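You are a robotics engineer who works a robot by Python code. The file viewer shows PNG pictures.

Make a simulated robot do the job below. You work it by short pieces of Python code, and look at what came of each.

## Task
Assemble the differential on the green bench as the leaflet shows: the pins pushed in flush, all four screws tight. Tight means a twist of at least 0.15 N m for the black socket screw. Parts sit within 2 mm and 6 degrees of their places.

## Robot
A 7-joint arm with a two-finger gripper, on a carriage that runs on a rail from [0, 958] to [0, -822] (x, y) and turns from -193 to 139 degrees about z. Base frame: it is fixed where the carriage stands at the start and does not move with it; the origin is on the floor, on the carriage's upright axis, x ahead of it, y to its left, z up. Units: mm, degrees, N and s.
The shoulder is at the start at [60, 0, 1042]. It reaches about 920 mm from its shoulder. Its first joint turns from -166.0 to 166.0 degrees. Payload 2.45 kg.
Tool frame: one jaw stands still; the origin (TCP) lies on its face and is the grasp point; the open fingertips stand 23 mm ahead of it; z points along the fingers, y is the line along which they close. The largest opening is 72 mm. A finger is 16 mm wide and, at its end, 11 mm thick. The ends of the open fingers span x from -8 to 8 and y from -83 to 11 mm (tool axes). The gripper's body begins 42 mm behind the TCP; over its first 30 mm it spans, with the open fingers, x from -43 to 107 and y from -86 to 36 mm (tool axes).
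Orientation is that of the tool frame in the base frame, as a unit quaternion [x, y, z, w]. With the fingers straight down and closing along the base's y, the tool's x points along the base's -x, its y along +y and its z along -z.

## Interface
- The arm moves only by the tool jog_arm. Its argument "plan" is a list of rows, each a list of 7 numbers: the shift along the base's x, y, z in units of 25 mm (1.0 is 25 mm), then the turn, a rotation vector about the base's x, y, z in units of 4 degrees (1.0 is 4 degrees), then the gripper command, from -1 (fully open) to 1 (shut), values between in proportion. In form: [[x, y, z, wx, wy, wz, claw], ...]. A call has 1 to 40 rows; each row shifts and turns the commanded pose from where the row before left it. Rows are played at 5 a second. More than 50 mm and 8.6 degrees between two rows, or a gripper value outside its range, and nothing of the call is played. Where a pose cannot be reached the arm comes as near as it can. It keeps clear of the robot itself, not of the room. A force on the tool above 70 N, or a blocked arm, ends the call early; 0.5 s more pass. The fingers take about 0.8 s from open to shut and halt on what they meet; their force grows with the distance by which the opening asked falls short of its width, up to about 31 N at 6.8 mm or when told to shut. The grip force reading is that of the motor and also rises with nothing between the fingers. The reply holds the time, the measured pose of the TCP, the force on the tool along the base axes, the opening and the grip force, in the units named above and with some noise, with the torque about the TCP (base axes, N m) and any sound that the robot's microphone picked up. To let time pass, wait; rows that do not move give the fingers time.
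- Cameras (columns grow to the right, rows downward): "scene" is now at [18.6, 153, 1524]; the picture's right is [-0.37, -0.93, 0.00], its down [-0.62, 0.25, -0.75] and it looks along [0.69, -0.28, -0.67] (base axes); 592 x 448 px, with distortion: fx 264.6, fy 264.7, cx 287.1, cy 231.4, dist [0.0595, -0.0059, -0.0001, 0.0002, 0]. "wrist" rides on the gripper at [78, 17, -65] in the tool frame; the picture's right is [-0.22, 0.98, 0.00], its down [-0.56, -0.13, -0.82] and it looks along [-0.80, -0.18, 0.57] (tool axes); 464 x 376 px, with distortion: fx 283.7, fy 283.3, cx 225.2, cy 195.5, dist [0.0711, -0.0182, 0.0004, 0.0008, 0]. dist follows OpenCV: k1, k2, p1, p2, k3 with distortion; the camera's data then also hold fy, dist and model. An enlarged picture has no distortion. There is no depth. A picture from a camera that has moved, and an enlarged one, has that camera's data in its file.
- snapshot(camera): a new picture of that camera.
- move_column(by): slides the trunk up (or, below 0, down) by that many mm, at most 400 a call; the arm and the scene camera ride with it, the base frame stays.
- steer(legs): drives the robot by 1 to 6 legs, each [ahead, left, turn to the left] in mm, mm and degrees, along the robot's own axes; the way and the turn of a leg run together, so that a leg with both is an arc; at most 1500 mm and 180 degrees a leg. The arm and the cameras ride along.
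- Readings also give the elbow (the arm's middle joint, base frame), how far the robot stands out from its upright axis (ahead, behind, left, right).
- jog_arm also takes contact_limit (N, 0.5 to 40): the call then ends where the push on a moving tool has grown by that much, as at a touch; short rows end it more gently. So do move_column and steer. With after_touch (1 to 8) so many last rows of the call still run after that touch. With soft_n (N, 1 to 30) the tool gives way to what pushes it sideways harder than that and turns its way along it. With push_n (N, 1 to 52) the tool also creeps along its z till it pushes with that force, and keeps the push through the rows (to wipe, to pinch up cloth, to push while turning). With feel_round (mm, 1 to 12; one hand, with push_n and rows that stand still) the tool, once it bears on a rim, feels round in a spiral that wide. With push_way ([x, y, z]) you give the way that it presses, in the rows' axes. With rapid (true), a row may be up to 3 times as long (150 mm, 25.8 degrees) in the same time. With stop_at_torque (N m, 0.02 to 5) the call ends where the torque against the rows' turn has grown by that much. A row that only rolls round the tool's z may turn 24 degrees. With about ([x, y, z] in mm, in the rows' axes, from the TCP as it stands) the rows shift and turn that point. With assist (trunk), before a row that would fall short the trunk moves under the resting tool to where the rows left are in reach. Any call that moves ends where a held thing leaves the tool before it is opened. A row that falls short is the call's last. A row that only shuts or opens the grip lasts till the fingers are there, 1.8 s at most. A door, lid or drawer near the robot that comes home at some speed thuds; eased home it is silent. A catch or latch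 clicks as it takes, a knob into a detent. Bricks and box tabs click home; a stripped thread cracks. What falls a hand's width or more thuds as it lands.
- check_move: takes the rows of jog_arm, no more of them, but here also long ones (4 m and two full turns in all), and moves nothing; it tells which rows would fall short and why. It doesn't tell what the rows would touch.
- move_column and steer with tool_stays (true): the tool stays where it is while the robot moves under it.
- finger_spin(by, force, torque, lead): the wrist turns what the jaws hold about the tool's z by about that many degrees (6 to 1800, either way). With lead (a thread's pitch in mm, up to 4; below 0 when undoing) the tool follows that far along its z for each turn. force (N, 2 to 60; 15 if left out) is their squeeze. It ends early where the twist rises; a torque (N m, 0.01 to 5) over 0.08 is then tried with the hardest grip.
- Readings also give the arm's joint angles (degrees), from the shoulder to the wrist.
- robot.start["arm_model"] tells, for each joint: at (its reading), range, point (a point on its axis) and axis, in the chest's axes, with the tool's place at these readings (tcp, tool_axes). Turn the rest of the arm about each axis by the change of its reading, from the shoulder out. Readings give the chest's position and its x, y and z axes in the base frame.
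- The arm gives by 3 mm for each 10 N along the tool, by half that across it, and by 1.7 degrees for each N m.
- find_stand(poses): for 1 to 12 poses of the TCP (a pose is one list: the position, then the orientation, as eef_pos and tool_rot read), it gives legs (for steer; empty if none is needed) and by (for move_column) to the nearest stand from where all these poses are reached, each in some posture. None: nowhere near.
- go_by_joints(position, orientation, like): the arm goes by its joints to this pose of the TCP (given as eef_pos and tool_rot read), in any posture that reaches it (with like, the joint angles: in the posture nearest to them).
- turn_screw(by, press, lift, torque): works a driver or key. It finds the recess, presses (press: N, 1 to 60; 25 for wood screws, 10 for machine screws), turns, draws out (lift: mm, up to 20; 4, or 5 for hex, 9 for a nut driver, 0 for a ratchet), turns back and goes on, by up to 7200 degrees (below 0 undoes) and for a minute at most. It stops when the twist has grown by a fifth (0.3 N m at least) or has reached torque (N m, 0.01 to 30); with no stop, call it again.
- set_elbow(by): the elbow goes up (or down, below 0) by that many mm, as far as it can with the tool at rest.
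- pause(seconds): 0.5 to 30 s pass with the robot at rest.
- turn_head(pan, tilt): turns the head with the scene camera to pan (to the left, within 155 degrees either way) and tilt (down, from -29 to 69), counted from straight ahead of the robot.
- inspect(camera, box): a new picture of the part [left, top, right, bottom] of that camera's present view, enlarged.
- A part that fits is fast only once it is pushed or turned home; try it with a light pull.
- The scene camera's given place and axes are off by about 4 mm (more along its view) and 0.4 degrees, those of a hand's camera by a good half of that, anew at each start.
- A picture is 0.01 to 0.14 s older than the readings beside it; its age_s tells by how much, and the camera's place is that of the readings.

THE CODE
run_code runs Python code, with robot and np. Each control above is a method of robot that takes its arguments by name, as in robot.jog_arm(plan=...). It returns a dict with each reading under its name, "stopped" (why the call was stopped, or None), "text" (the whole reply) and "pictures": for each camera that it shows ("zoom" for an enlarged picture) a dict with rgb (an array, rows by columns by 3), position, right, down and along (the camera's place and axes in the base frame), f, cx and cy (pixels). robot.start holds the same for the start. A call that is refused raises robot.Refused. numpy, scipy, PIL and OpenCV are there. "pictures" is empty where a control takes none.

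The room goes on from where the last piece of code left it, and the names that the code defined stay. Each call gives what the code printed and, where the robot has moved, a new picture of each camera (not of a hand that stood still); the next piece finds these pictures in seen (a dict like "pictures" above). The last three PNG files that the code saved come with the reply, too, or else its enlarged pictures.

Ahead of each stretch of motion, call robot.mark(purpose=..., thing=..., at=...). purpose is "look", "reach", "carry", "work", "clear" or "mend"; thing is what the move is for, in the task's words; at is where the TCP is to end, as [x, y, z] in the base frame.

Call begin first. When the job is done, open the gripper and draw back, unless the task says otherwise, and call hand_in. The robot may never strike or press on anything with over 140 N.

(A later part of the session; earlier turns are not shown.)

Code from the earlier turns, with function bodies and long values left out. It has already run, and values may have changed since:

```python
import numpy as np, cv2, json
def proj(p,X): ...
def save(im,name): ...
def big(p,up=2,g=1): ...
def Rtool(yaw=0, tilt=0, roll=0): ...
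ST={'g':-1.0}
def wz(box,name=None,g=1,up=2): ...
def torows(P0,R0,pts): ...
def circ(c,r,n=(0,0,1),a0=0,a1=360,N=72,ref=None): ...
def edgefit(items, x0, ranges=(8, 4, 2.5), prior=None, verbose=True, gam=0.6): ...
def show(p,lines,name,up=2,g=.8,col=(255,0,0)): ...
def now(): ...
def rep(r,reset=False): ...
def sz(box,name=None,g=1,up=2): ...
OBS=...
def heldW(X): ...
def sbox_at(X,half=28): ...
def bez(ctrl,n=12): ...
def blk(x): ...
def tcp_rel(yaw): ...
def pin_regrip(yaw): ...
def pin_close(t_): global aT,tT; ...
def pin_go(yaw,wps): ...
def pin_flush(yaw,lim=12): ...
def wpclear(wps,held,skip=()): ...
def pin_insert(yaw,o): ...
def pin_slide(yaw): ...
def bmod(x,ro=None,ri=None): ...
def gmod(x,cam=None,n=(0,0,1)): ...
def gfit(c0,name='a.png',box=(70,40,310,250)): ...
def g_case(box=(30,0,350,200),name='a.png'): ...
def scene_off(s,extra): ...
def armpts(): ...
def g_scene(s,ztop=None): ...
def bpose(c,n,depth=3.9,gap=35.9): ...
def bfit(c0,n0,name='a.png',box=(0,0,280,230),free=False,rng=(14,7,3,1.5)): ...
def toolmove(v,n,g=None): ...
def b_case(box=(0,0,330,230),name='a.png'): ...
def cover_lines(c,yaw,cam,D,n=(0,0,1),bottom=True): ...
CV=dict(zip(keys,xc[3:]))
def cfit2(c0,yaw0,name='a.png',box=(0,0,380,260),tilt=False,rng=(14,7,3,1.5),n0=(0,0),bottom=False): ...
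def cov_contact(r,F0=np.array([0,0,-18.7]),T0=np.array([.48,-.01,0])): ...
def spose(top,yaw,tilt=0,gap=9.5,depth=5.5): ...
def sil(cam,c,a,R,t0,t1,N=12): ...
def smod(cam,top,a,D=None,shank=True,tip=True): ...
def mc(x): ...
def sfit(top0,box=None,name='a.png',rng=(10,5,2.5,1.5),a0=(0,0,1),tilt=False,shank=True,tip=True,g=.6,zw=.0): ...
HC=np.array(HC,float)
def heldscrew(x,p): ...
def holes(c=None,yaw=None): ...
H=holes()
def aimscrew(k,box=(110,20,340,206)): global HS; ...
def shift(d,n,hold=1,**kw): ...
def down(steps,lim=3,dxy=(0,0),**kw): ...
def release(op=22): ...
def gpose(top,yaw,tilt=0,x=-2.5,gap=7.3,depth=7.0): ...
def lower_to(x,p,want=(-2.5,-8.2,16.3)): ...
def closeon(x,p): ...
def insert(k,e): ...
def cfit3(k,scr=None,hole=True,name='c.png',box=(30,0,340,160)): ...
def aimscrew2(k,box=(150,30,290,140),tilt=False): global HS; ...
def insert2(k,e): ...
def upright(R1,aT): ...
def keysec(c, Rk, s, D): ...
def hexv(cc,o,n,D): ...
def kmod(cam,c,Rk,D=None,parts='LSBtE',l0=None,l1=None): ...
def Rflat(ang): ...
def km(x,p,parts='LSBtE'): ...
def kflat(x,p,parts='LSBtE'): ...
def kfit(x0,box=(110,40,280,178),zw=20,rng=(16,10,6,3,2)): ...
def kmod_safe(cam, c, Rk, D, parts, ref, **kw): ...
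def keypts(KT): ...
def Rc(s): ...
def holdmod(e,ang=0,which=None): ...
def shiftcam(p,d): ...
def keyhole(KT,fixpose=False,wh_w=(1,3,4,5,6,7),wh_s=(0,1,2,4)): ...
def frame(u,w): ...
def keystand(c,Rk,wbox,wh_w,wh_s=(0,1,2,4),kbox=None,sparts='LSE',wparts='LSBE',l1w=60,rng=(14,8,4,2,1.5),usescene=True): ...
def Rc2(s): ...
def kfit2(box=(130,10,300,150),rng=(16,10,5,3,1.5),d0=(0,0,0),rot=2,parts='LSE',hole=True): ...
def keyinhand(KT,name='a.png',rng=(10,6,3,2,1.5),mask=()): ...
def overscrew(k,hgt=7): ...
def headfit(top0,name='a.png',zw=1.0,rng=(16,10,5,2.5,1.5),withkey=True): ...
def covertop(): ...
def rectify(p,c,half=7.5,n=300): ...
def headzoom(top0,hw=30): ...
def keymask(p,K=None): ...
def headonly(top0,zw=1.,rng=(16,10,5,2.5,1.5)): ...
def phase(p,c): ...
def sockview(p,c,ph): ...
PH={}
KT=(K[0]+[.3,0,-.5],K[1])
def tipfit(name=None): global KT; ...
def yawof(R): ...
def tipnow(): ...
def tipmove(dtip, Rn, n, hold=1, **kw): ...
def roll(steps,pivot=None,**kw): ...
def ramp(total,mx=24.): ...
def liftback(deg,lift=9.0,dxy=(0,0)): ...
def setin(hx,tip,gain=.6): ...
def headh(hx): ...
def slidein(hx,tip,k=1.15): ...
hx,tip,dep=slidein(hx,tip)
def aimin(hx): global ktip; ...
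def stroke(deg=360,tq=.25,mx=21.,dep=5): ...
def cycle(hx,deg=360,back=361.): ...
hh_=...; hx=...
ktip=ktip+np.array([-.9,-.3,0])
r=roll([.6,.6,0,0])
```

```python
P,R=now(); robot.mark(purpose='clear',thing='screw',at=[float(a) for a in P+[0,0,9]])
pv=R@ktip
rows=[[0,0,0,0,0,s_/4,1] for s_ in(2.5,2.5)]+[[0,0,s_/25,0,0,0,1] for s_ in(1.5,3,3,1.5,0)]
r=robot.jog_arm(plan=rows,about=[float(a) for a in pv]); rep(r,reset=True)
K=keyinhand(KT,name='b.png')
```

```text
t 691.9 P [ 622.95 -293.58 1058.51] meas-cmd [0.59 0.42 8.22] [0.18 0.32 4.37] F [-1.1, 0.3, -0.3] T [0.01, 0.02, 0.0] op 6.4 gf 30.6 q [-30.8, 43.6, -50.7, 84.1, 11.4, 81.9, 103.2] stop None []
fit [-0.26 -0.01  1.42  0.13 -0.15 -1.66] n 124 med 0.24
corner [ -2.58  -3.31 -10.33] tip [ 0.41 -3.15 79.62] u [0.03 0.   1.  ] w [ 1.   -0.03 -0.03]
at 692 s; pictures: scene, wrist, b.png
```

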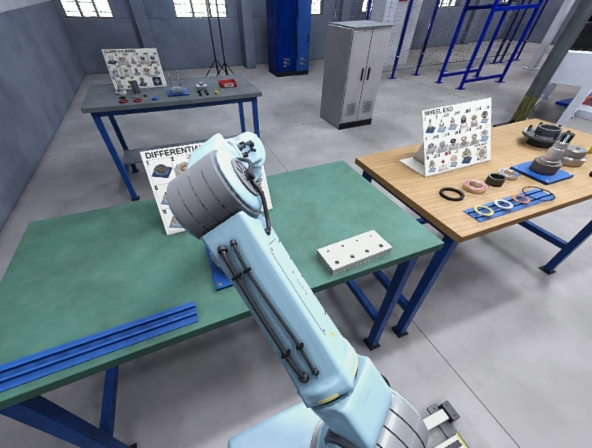

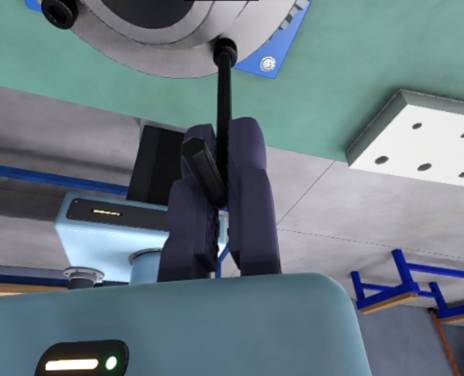

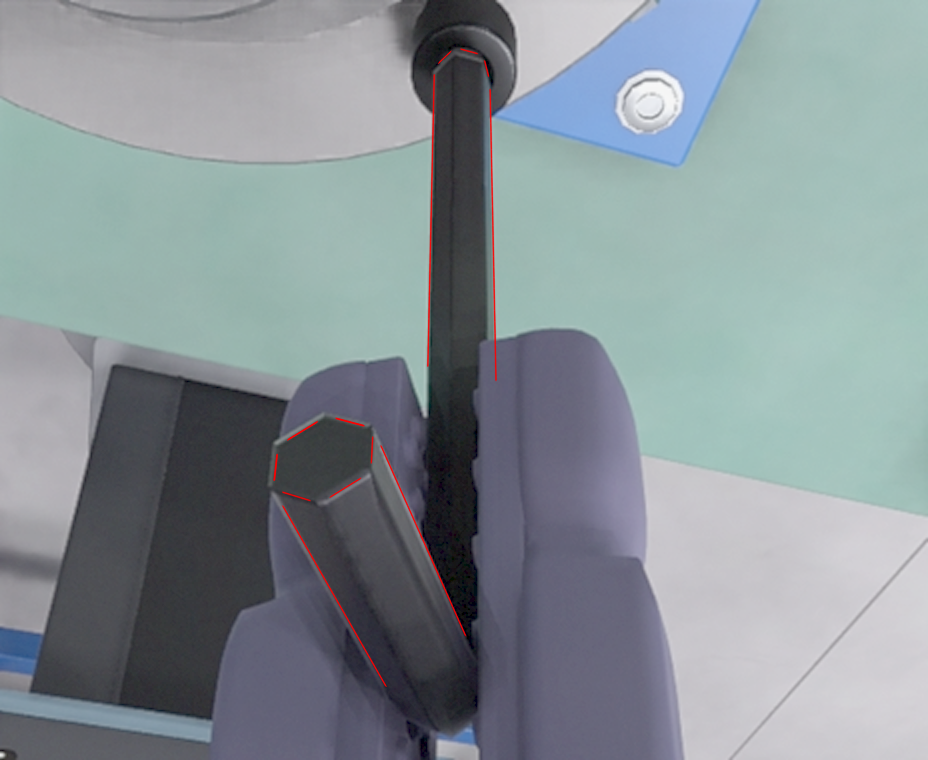

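```python
KT=K; ktip=KT[0]+KT[1][:,0]*90
def twist(): return -np.degrees(np.arctan2(KT[1][1,1],KT[1][0,1]))
def nextscrew(k,yaw_from,yaw_to,bow=12):
    # translate with as much turn as mixed rows allow, then finish with a pure roll about the tip
    P,R=now(); t0=P+R@ktip; t1=H[k]+[-.4,-.3,13.5+6.5]; mid=(t0+t1)/2; out=mid-HC[:3]; out[2]=0; out/=np.linalg.norm(out)
    T=bez([t0,t0+[0,0,16]+out*bow*.5,t1+[0,0,6]+out*bow,t1],40); T=np.vstack([t0,T]); n=10; ss=(1-np.cos(np.linspace(0,np.pi,n+1)))/2
    dy=np.cumsum([0,4,8]+[8.3]*(n-2)); pts=[]
    for s_,d in list(zip(ss,dy))[1:]:
        Rs=Rtool(yaw_from+d); pts.append((T[int(round(s_*40))]-Rs@ktip,Rs,1.0))
    print('min clear',min(OBS['cover'](keypts(KT)@a[1].T+a[0]).min() for a in pts)-3.5)
    rows=torows(P,R,pts)
    # same rows, but expressed for the tip so that the pure roll can follow in the same call
    tp=[t0]+[a[0]+a[1]@ktip for a in pts]
    rows=[[float(a) for a in (tp[i+1]-tp[i])/25]+list(rw[3:6])+[1] for i,rw in enumerate(rows)]
    rest=yaw_to-yaw_from-dy[-1]; m=int(np.ceil((rest-40)/23.5))
    rows+=[[0,0,0,0,0,float(s_/4),1] for s_ in [16]+[(rest-40)/m]*m+[16,8,0]]
    robot.mark(purpose='reach',thing='screw',at=[float(a) for a in t1-Rtool(yaw_to)@ktip-[0,0,11]])
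    r=robot.jog_arm(plan=rows,about=[float(a) for a in R@ktip]); rep(r,reset=True); print('yaw',round(yawof(now()[1]),1),'z',now()[1][:,2].round(3))
print(twist(),yawof(now()[1]))
nextscrew('B',yawof(now()[1]),PH['B']+120-twist())
K=keyinhand(KT,name='b.png')
xc=covertop(); hx,tip=headfit(holes(xc)['B']+[0,0,13.3],zw=.5); print(hx[2]-xc[2])
```

```text
1.8457436851520663 -151.5682046887828
min clear 6.7600977937419096
t 697.0 P [ 620.27 -218.8  1068.36] meas-cmd [-2.68 74.78  9.84] [ -0.5   -0.08 -46.44] F [0.4, -0.9, -0.8] T [-0.02, -0.02, 0.05] op 6.1 gf 30.4 q [7.4, 37.0, 27.4, 82.4, -39.6, 76.9, -160.8] stop None []
yaw 162.0 z [-0. -0. -1.]
fit [-0.3  -0.06  0.36  0.05 -0.11 -0.11] n 125 med 0.25
corner [-2.88 -3.37 -9.97] tip [-0.07 -3.3  79.99] u [0.03 0.   1.  ] w [ 1.   -0.03 -0.03]
fit [ 660.21 -252.28  940.44] n 48 med 0.24
fit [ 621.29 -214.32  982.2 ] n 54 med 0.26
head [ 621.29 -214.32  982.2 ] tip [ 621.39 -216.19  988.72] err [-0.11  1.87 -6.52]
41.769087236163045
at 697 s; pictures: scene, wrist, b.png, c.png, a.png
```

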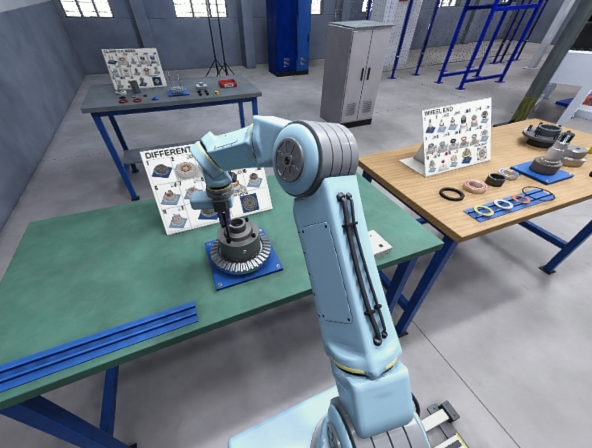

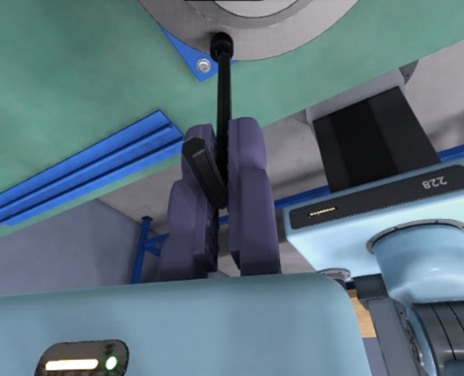

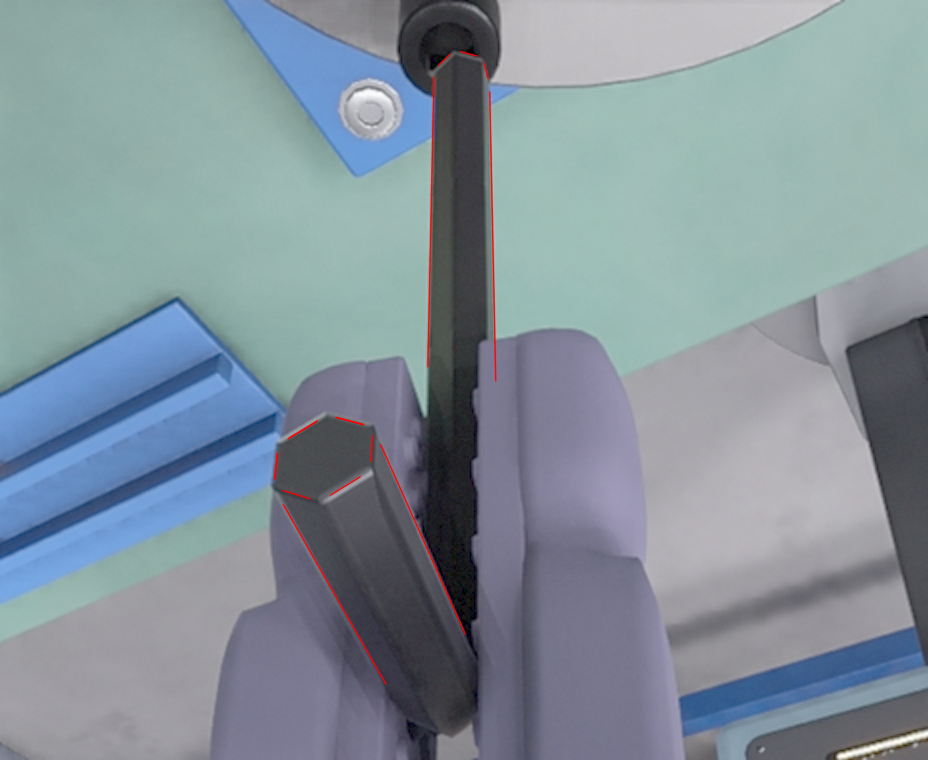

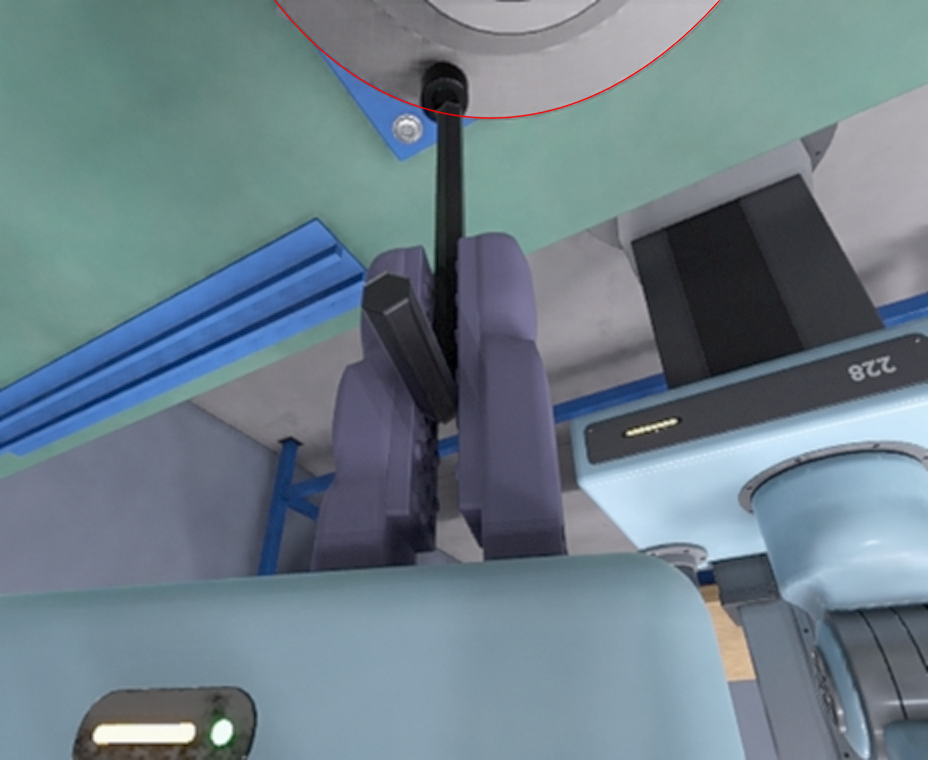

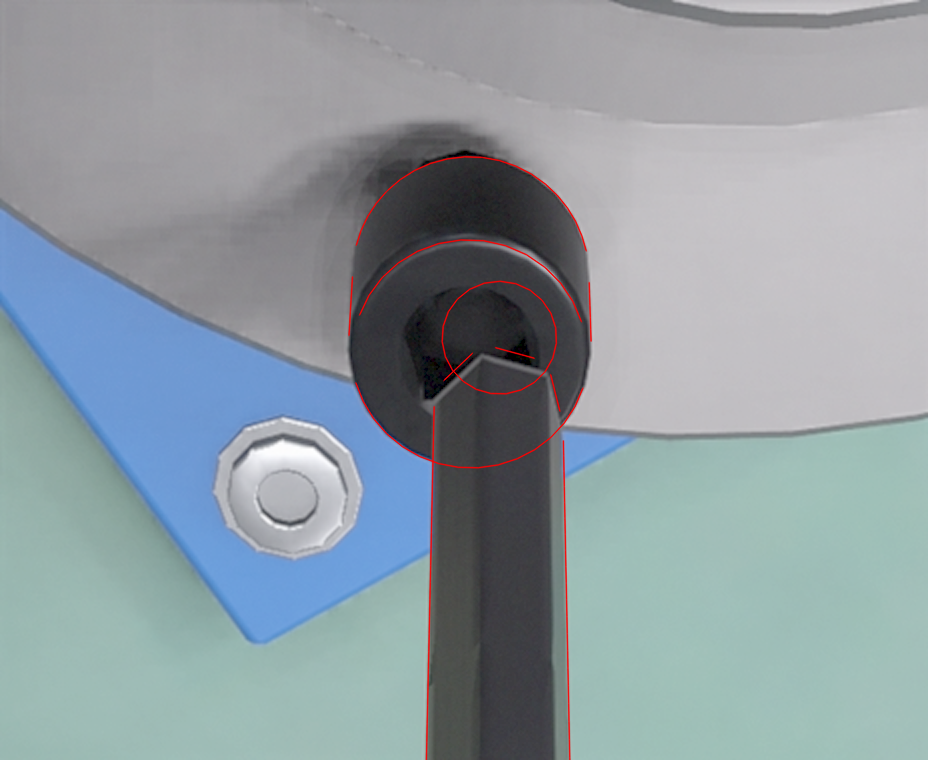

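```python
KT=(np.array([-2.6,-3.3,-10.9]),K[1])
hx,tip,dep=aimin(hx)
if dep>1.5:
    P,R=now(); robot.mark(purpose='work',thing='screw',at=[float(a) for a in P-[0,0,5]])
    r=stroke(360,dep=dep); hx,tip,hh_=headh(hx-[0,0,1.25]); K=keyinhand(KT,name='b.png') if False else K
```

```text
tip in tool [ 0.2  -3.22 79.06]
fit [ 621.27 -214.3   982.15] n 53 med 0.26
head [ 621.27 -214.3   982.15] tip [ 621.22 -216.06  989.29] err [ 0.05  1.76 -7.13]
t 699.5 P [ 619.13 -216.24 1054.7 ] meas-cmd [-1.16  1.59  0.57] [ 0.01 -0.39  0.01] F [1.4, -0.5, -0.3] T [-0.01, -0.02, -0.04] op 6.1 gf 31.0 q [7.3, 37.5, 27.3, 83.9, -39.2, 74.2, -159.0] stop stopped in row 9: the force on the tool changed by as much as was asked; the commanded pose now lies on the row's line, as far along as the tool got []
went 13.7
fit [ 620.96 -213.61  981.3 ] n 51 med 0.23
head [ 620.96 -213.61  981.3 ] tip [ 620.62 -213.49  975.64] err [ 0.34 -0.12  5.67]
t 705.2 P [ 619.41 -216.56 1054.11] meas-cmd [ 0.28 -0.31 -0.59] [ 0.26 -0.45 -0.29] F [2.8, 0.6, 4.2] T [0.0, -0.19, 0.02] op 6.1 gf 30.4 q [-43.9, 49.7, -63.3, 84.5, 20.1, 87.2, 148.8] stop None []
yaw 161.7 z [ 0.01  0.   -1.  ]
fit [ 660.39 -251.49  939.54] n 60 med 0.26
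fit [ 621.86 -213.76  980.59] n 53 med 0.26
head [ 621.86 -213.76  980.59] tip [ 621.53 -213.45  975.08] err [ 0.33 -0.31  5.51]
head h 41.05 tip h 35.54
at 705 s; pictures: scene, wrist, c.png, a.png
```

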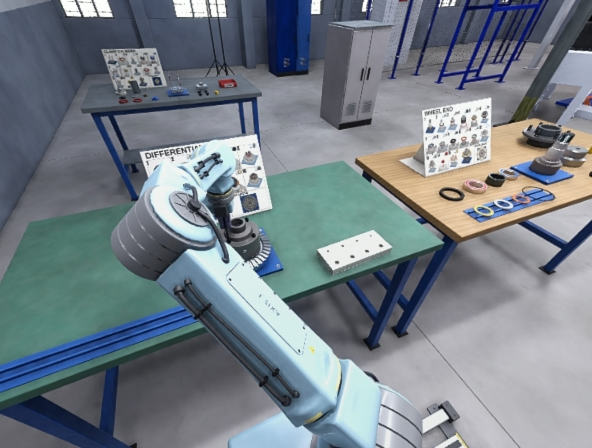

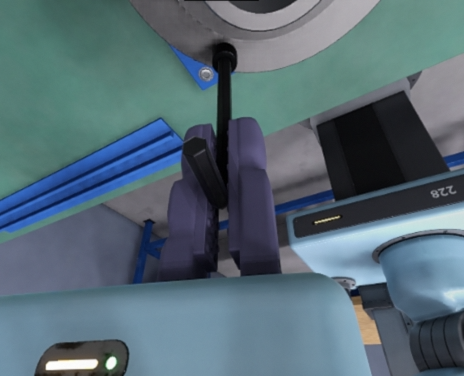

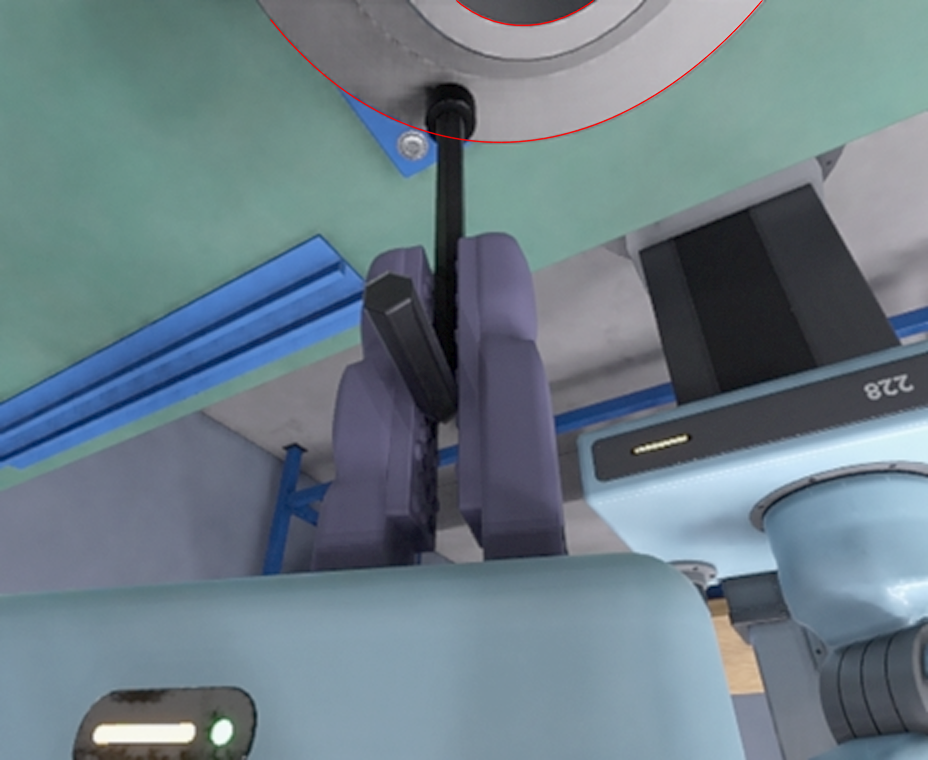

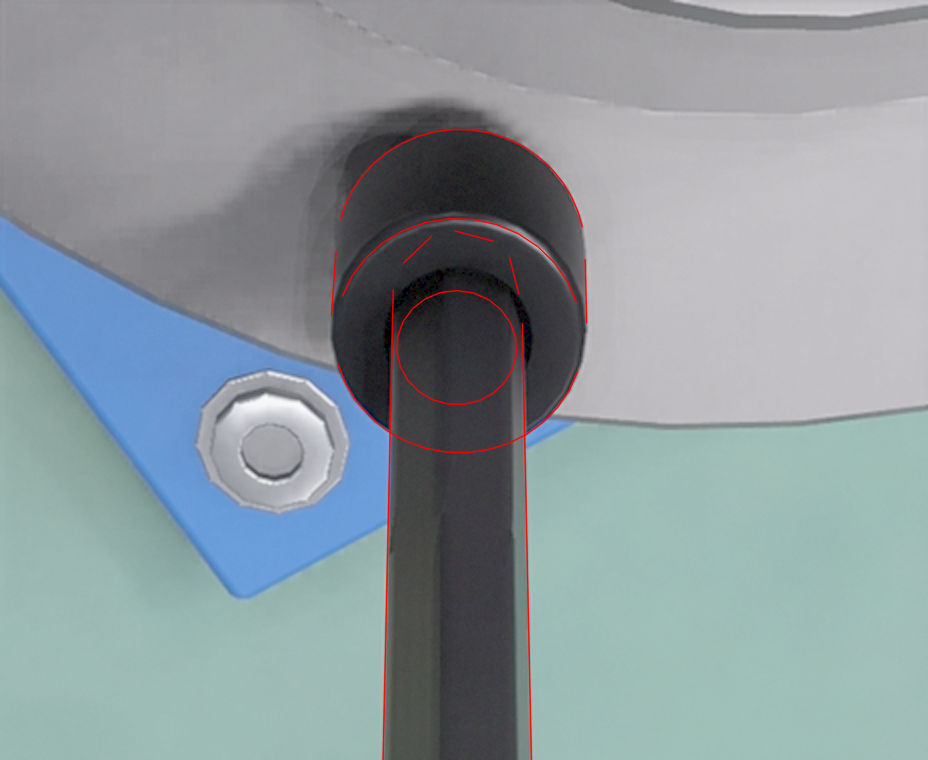

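```python
hx,hh_=cycle(hx)
if hh_: hx,hh_=cycle(hx)
```

```text
t 709.8 P [ 618.83 -216.31 1062.4 ] meas-cmd [-0.58  0.24  8.28] [-0.32  0.7   1.59] F [-0.3, 0.1, 0.3] T [-0.02, 0.03, -0.02] op 6.1 gf 30.9 q [9.1, 37.8, 30.6, 83.2, -41.8, 76.4, -159.8] stop None []
yaw 163.3 z [-0. -0. -1.]
tip in tool [ 0.4  -3.08 79.05]
fit [ 621.13 -213.26  980.54] n 55 med 0.26
head [ 621.13 -213.26  980.54] tip [ 620.05 -213.8   983.33] err [ 1.08  0.53 -2.8 ]
t 712.4 P [ 619.86 -214.92 1054.39] meas-cmd [0.44 1.1  1.9 ] [-0.06  0.01 -0.18] F [-0.7, -0.7, 0.0] T [-0.07, -0.01, 0.01] op 6.1 gf 30.7 q [8.9, 38.3, 30.3, 83.7, -41.8, 75.1, -158.7] stop stopped in row 9: the force on the tool changed by as much as was asked; the commanded pose now lies on the row's line, as far along as the tool got []
went 8.0
fit [ 621.25 -212.88  980.87] n 50 med 0.23
head [ 621.25 -212.88  980.87] tip [ 621.07 -212.49  975.33] err [ 0.17 -0.38  5.54]
t 718.0 P [ 620.22 -215.61 1052.59] meas-cmd [ 0.37 -0.69 -1.81] [-0.27 -0.03 -0.01] F [0.4, -1.7, 3.8] T [-0.16, 0.1, -0.01] op 6.1 gf 30.3 q [-42.6, 48.5, -60.0, 83.7, 17.4, 86.0, 150.2] stop None []
yaw 163.1 z [-0.   -0.01 -1.  ]
fit [ 659.8  -251.95  939.12] n 59 med 0.25
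fit [ 621.52 -214.04  979.16] n 52 med 0.24
head [ 621.52 -214.04  979.16] tip [ 621.47 -213.55  973.51] err [ 0.04 -0.49  5.65]
head h 40.04 tip h 34.39
t 722.6 P [ 619.3  -215.63 1061.6 ] meas-cmd [-0.93 -0.02  9.02] [ 0.32 -0.32  1.07] F [0.1, 0.2, -1.2] T [-0.01, 0.01, -0.03] op 6.1 gf 30.5 q [10.0, 38.2, 32.3, 83.3, -43.1, 76.1, -159.5] stop None []
yaw 164.2 z [ 0.01 -0.   -1.  ]
tip in tool [ 0.26 -2.96 79.05]
fit [ 620.59 -213.94  979.4 ] n 54 med 0.21
head [ 620.59 -213.94  979.4 ] tip [ 620.78 -213.18  982.55] err [-0.19 -0.76 -3.14]
t 724.4 P [ 620.36 -215.03 1056.93] meas-cmd [1.16 1.01 5.57] [ 0.    0.02 -0.12] F [-0.2, -0.7, -0.1] T [0.0, 0.05, -0.01] op 6.1 gf 30.5 q [10.0, 38.4, 32.2, 83.6, -43.1, 75.5, -158.9] stop stopped in row 7: the force on the tool changed by as much as was asked; the commanded pose now lies on the row's line, as far along as the tool got []
went 4.7
fit [ 621.71 -213.21  978.97] n 55 med 0.25
head [ 621.71 -213.21  978.97] tip [ 621.82 -212.58  977.87] err [-0.1  -0.62  1.1 ]
t 725.9 P [ 619.86 -216.72 1052.56] meas-cmd [-0.38 -0.97 -4.37] [ 0.12 -0.06 -0.13] F [1.1, 0.1, 2.4] T [0.03, -0.03, 0.03] op 6.1 gf 30.9 q [10.1, 38.6, 32.2, 84.2, -42.9, 74.5, -158.4] stop None ['mean force: [0.43, 1.15, 1.2]']
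went 4.4
fit [ 621.64 -214.18  979.01] n 50 med 0.25
head [ 621.64 -214.18  979.01] tip [ 621.4  -214.11  973.51] err [ 0.24 -0.07  5.5 ]
t 731.6 P [ 619.84 -215.59 1051.88] meas-cmd [-0.02  1.13 -0.68] [-0.   -0.22  0.16] F [0.4, -0.4, 3.2] T [-0.01, 0.05, 0.05] op 6.1 gf 30.4 q [-42.0, 47.4, -58.2, 84.5, 17.2, 83.9, 150.4] stop None []
yaw 164.1 z [ 0.01 -0.   -1.  ]
fit [ 660.25 -250.9   939.41] n 63 med 0.24
fit [ 622.   -213.02  978.32] n 50 med 0.23
head [ 622.   -213.02  978.32] tip [ 621.68 -212.98  972.84] err [ 0.32 -0.05  5.49]
head h 38.91 tip h 33.42
at 732 s; pictures: scene, wrist, c.png, a.png
```

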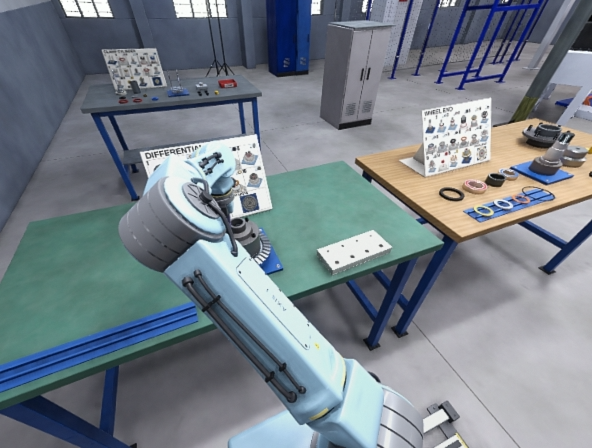

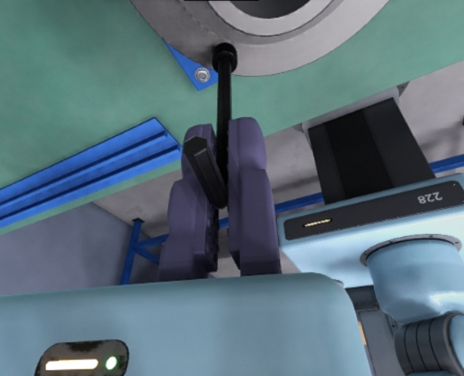

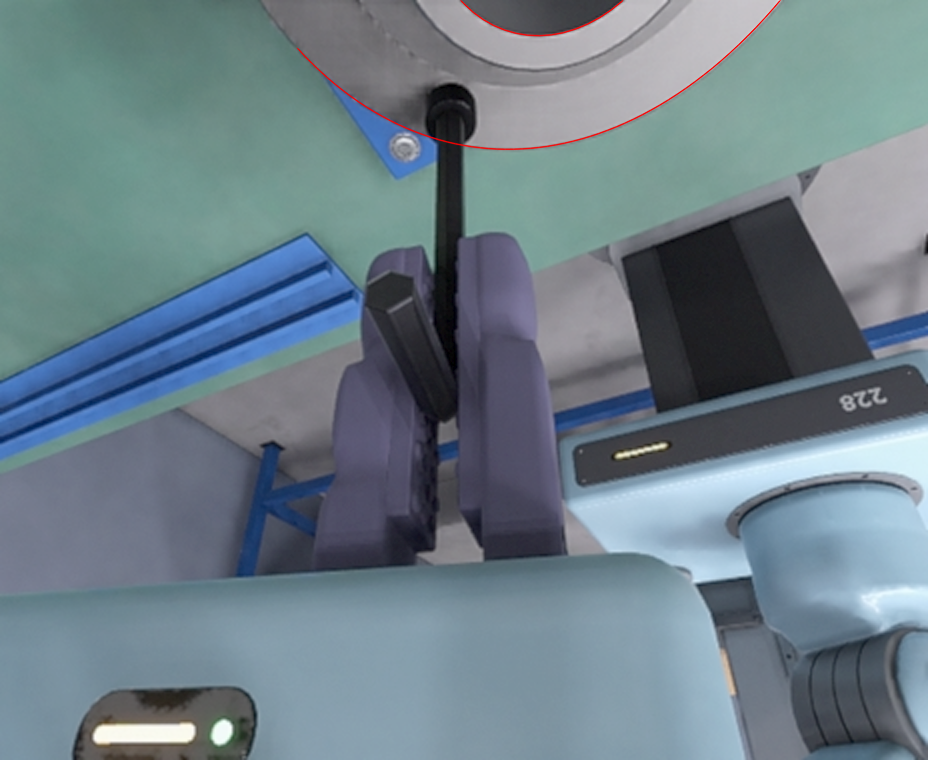

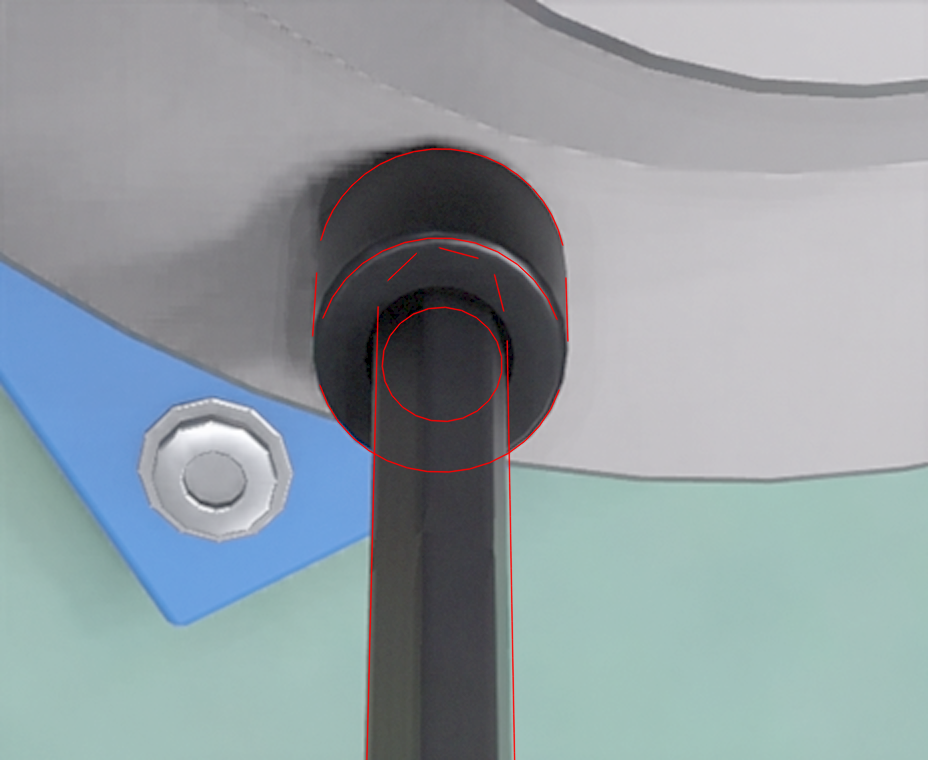

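```python
liftback(361,9.5); hx,tip,dep=aimin(hx); print(dep)
def scenehead(keys,hs,name='b.png'):
    s=sz(sbox_at(np.array([660,-252,972]),27)); P,R=now(); n=np.array([0,0,1.])
    kk=np.vstack([heldW(keypts(KT))[:10]+d for d in([4,4,0],[-4,-4,0],[4,-4,0],[-4,4,0])]); kk=kk[kk[:,2]>tipnow()[2]+4]
    mk=np.ones(s['rgb'].shape[:2],np.uint8); cv2.fillConvexPoly(mk,cv2.convexHull(proj(s,kk).astype(np.int32)),0); s['mask']=mk
    def mc(x):
        v=s['position']-x; v[2]=0; v/=np.linalg.norm(v); return [circ(x+n*CV['ht'],CV['rb'],n,N=50),circ(x+n*CV['hs'],CV['r2'],n,-90,90,40,v),circ(x+n*(CV['hf']-1),65.2,n,85,125,16,v),circ(x+n*(CV['hf']-1),65.2,n,-125,-85,16,v),circ(x+n*CV['hf'],CV['r1'],n,-30,30,20,v)]
    xc=edgefit([(s,lambda y:mc(np.r_[y,HC[2]]))],HC[:2]+[.5,-1],(10,5,2.5,1.5),verbose=False); xc=np.r_[xc,HC[2]]; L=mc(xc); out={}
    for k,h0 in zip(keys,hs):
        c=holes(xc)[k]; v=s['position']-c; v[2]=0; v/=np.linalg.norm(v)
        def m(y): t=c+[0,0,y[0]-28]; return smod(s['position'],t,n,shank=False,tip=False)+[circ(t-n*8,6.4,n,-45,45,12,v)]
        y=edgefit([(s,m)],[h0],(8,4,2,1.5),verbose=False); L+=m(y); out[k]=round(float(y[0]),2)
    show(s,L,name,g=.7); print(xc,out); return out
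o=scenehead('ABCD',[36,38,41,41])
```

```text
t 736.1 P [ 618.   -216.95 1060.05] meas-cmd [-1.84 -1.37  8.17] [0.1  0.19 1.1 ] F [-0.8, 0.7, -0.7] T [0.02, -0.01, -0.03] op 6.1 gf 30.8 q [11.0, 38.2, 33.5, 83.9, -43.7, 75.7, -159.9] stop None []
yaw 165.2 z [ 0.01 -0.   -1.  ]
tip in tool [ 0.37 -2.99 79.05]
fit [ 620.66 -213.58  977.89] n 52 med 0.24
head [ 620.66 -213.58  977.89] tip [ 619.65 -214.17  981.01] err [ 1.01  0.59 -3.12]
t 737.9 P [ 619.91 -216.26 1056.99] meas-cmd [1.35 0.37 7.16] [ 0.06  0.04 -0.2 ] F [-0.3, 0.5, -0.2] T [-0.02, -0.01, 0.0] op 6.1 gf 30.9 q [10.8, 38.7, 33.3, 83.8, -43.7, 75.4, -159.5] stop stopped in row 6: the force on the tool changed by as much as was asked; the commanded pose now lies on the row's line, as far along as the tool got []
went 3.1
fit [ 621.07 -213.28  978.84] n 54 med 0.3
head [ 621.07 -213.28  978.84] tip [ 621.51 -213.4   977.95] err [-0.44  0.12  0.89]
t 739.4 P [ 619.58 -216.37 1051.64] meas-cmd [ 0.17 -0.25 -5.35] [ 0.07 -0.05 -0.04] F [0.4, 0.7, 3.8] T [-0.02, -0.02, -0.02] op 6.1 gf 30.5 q [10.8, 38.9, 33.3, 84.4, -43.6, 74.4, -158.9] stop None ['mean force: [0.17, -0.51, 1.18]']
went 5.3
fit [ 621.44 -213.61  978.08] n 51 med 0.22
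head [ 621.44 -213.61  978.08] tip [ 621.26 -213.42  972.61] err [ 0.19 -0.19  5.47]
5.470684229141511
[ 660.27 -253.28  939.7 ] {'A': 35.78, 'B': 37.0, 'C': 41.16, 'D': 43.41}
at 739 s; pictures: scene, wrist, a.png, b.png
```

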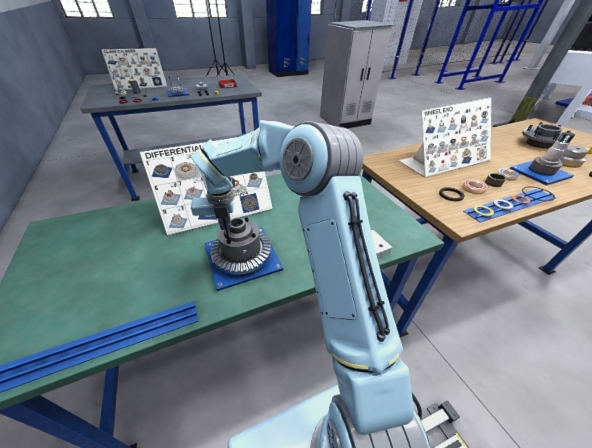

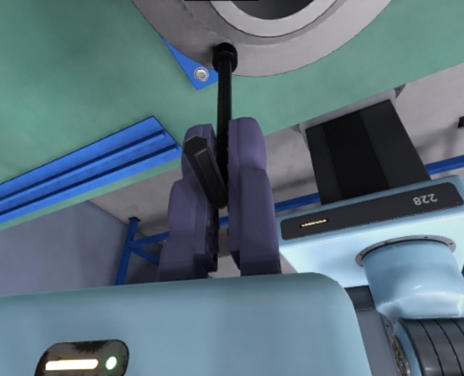

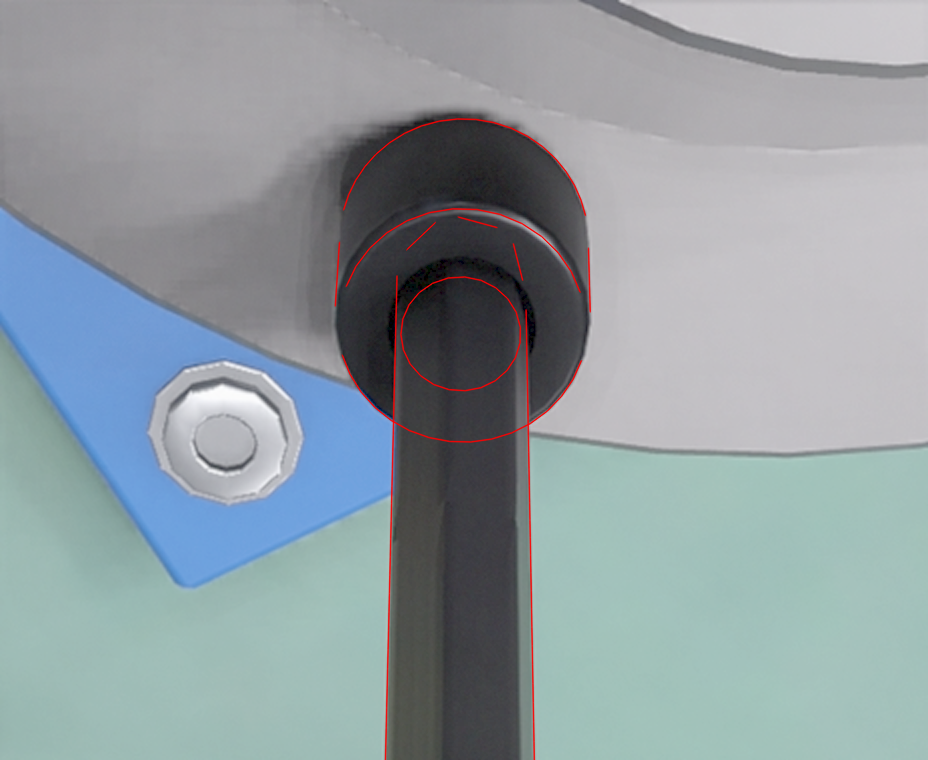

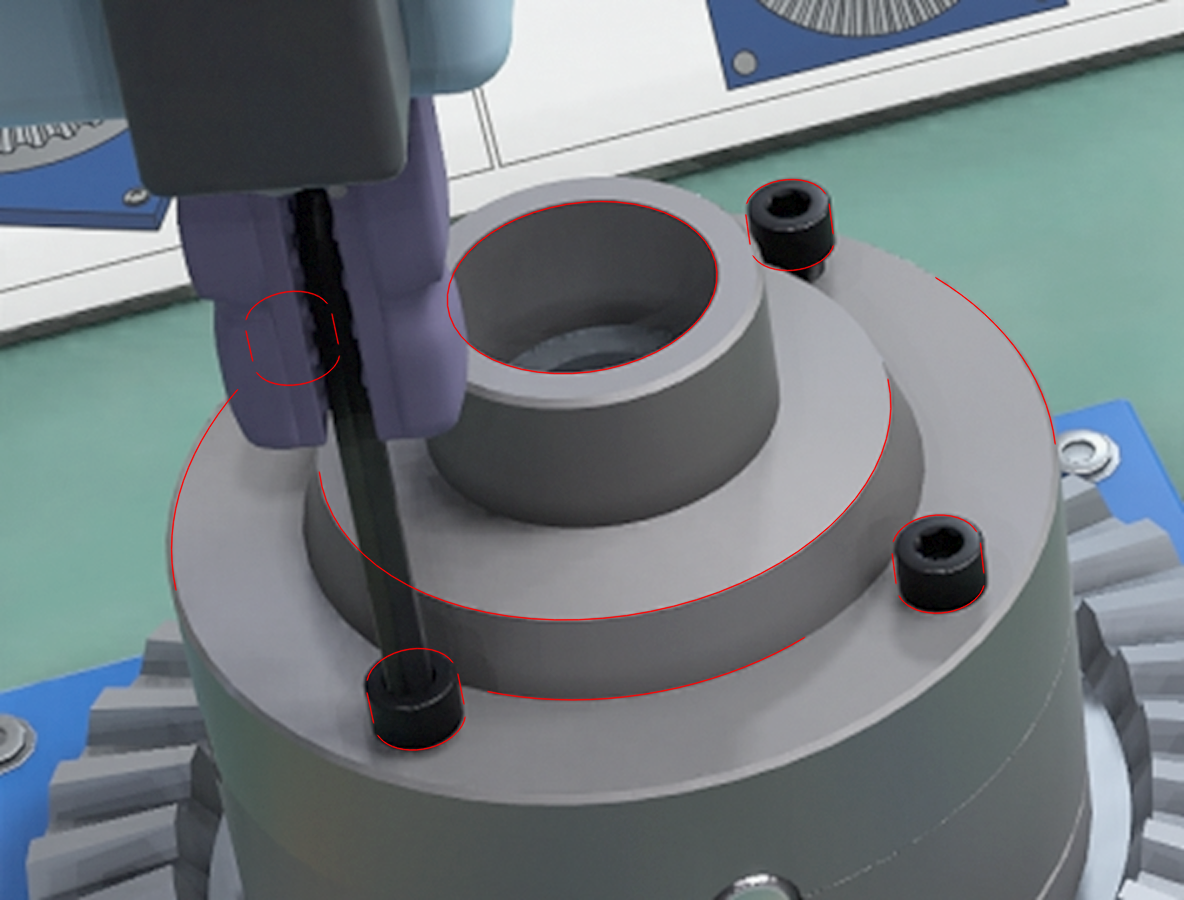

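```python
def laststroke(fast,slowstep=5.,tq=.16,total=421):
    st=[8,16]; m=int(np.ceil((fast-38)/23.)); st+=[(fast-38)/m]*m+[14]; n=min(40-len(st),int((total-fast)/slowstep)); st+=[slowstep]*n
    y0=yawof(now()[1]); r=roll(st,push_n=4,stop_at_torque=tq); print('rows',len(st),'turned mod 360',round((y0-yawof(now()[1]))%360,1)); return r
r=laststroke(290)
p=wz([150,30,300,215],'a.png',g=.55)
```

```text
t 747.4 P [ 619.26 -215.33 1050.32] meas-cmd [-0.33  1.05 -1.32] [-0.45  0.18 -9.62] F [0.8, -0.5, 0.9] T [-0.06, -0.03, -0.03] op 6.2 gf 30.1 q [-42.7, 48.4, -60.0, 84.3, 18.0, 85.2, 157.9] stop stopped in row 32: the torque grew by the amount asked; the commanded pose is now the measured one []
yaw 155.3 z [ 0.   -0.01 -1.  ]
rows 40 turned mod 360 9.6
at 747 s; pictures: scene, wrist, a.png
```

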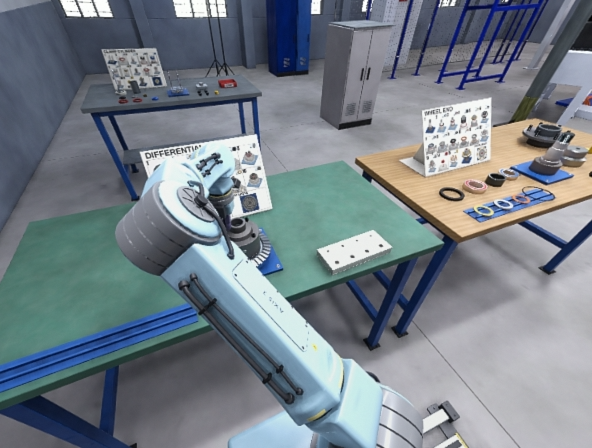

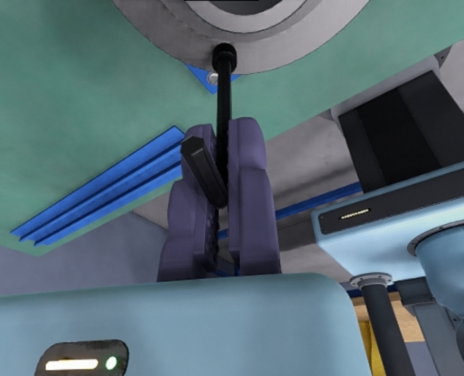

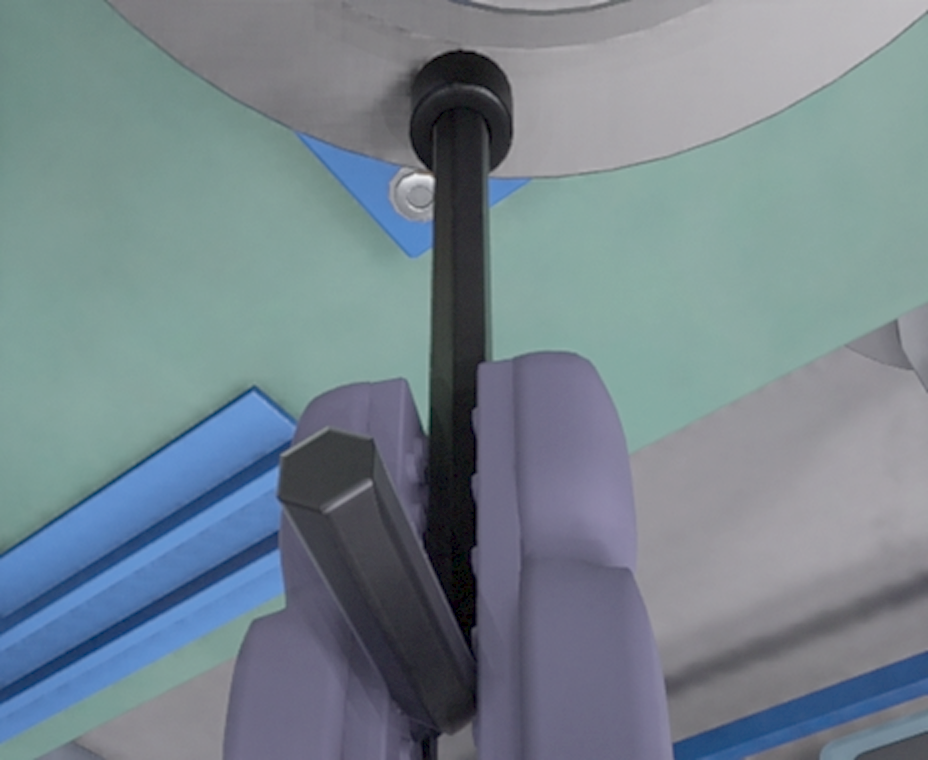

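```python
def topup(first=4.0,goal=.225):
    r=roll([first*.3,first*.3,first*.25,first*.15,0,0]); T=[r['torque'][2]]
    for i in range(5):
        if T[-1]>=goal: break
        d=float(np.clip((goal+.03-T[-1])/.055,1,2.5)); r=roll([d/2,d/2,0,0]); T.append(r['torque'][2])
    print('twist',T,'opening',r['opening']); return T
TW={'A':.24}
T=topup(); TW['B']=T[-1]
p=wz([150,30,300,215],'a.png',g=.55)
```

```text
t 748.7 P [ 618.98 -215.21 1050.36] meas-cmd [-0.28  0.12  0.04] [-0.08  0.41 -3.71] F [0.9, -0.2, 0.8] T [-0.09, 0.08, 0.12] op 6.2 gf 30.8 q [-43.4, 50.0, -62.5, 83.9, 19.0, 87.5, 159.5] stop None ['mean force: [0.95, -0.37, 0.3]']
yaw 151.6 z [-0.   -0.01 -1.  ]
t 749.6 P [ 619.4  -215.35 1050.28] meas-cmd [ 0.42 -0.14 -0.08] [ 0.01 -0.28 -2.37] F [2.1, -0.9, -0.2] T [-0.12, 0.15, 0.25] op 6.2 gf 30.7 q [-45.0, 52.2, -66.8, 84.2, 21.5, 89.9, 158.6] stop None ['mean force: [2.65, -1.06, 0.27]']
yaw 149.3 z [ 0.   -0.01 -1.  ]
twist [0.12, 0.25] opening 6.2
at 750 s; pictures: scene, wrist, a.png
```

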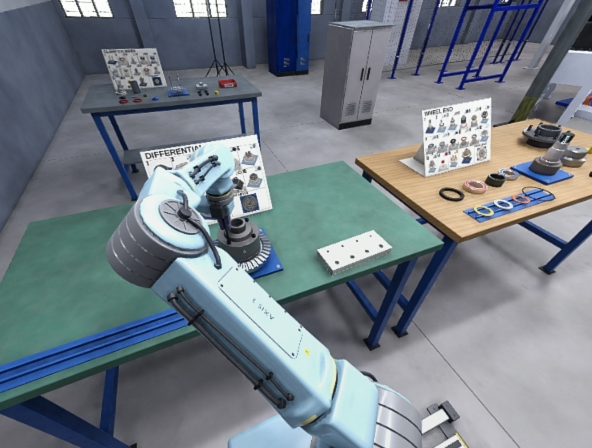

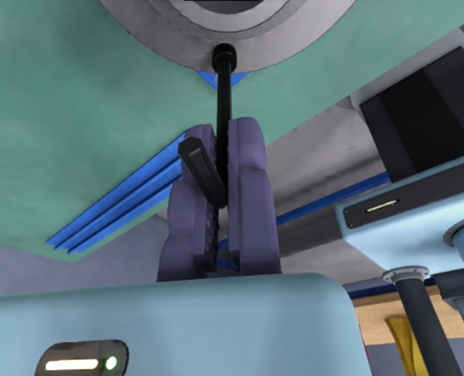

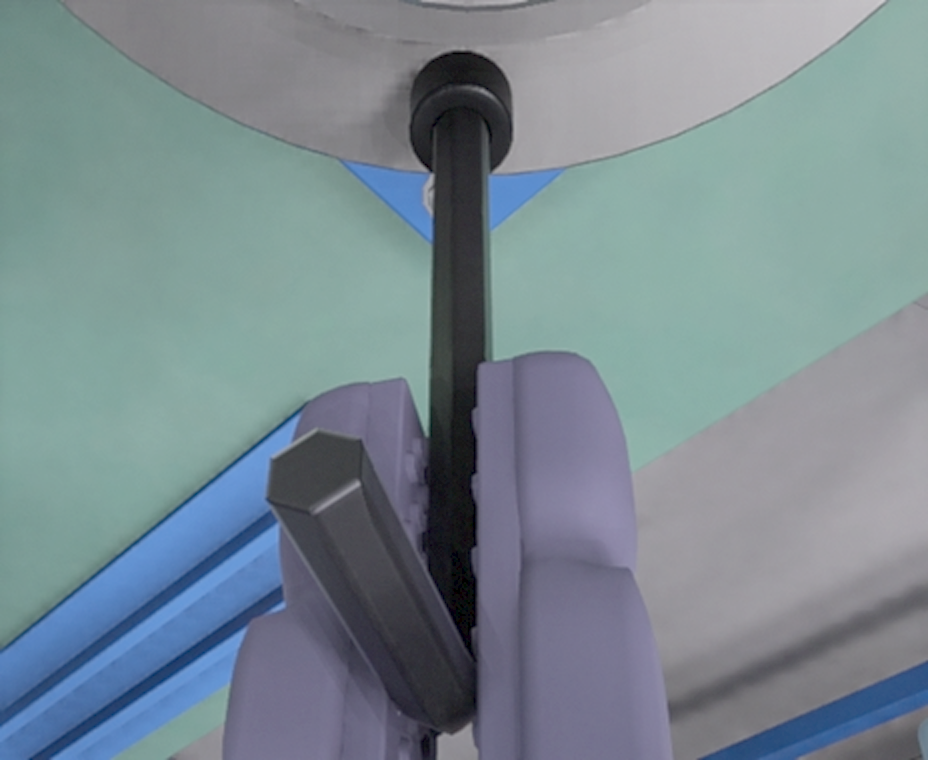

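```python
def scenephase(k):
    c=holes([660.27,-253.28,939.7])[k]+[0,0,13.1]; s=sz(sbox_at(c-[0,0,2],9)); n=np.array([0,0,1.]); s['mask']=np.ones(s['rgb'].shape[:2],np.uint8); v=s['position']-c; v[2]=0; v/=np.linalg.norm(v)
    m=lambda y:smod(s['position'],np.r_[y,c[2]],n,shank=False,tip=False)+[circ(np.r_[y,c[2]],6.15,n,-70,70,14,v)]
    y=edgefit([(s,m)],c[:2],(20,10,5,3),gam=.45); c=np.r_[y,c[2]]; ph=phase(s,c); print(k,ph); return ph[0],sockview(s,c,ph[0]),s
a=scenephase('D'); b=scenephase('C'); save(np.hstack([a[1],b[1]]),'a.png'); save(big(a[2],1,.6),'b.png')
```

```text
fit [ 697.3  -214.49] n 34 med 0.55
D (np.float64(33.901431503089086), np.float64(0.026468467722638504), np.int64(90))
fit [ 698.8  -292.11] n 50 med 0.47
C (np.float64(24.508966229036236), np.float64(0.3435289137919767), np.int64(90))
at 750 s; pictures: a.png, b.png
```

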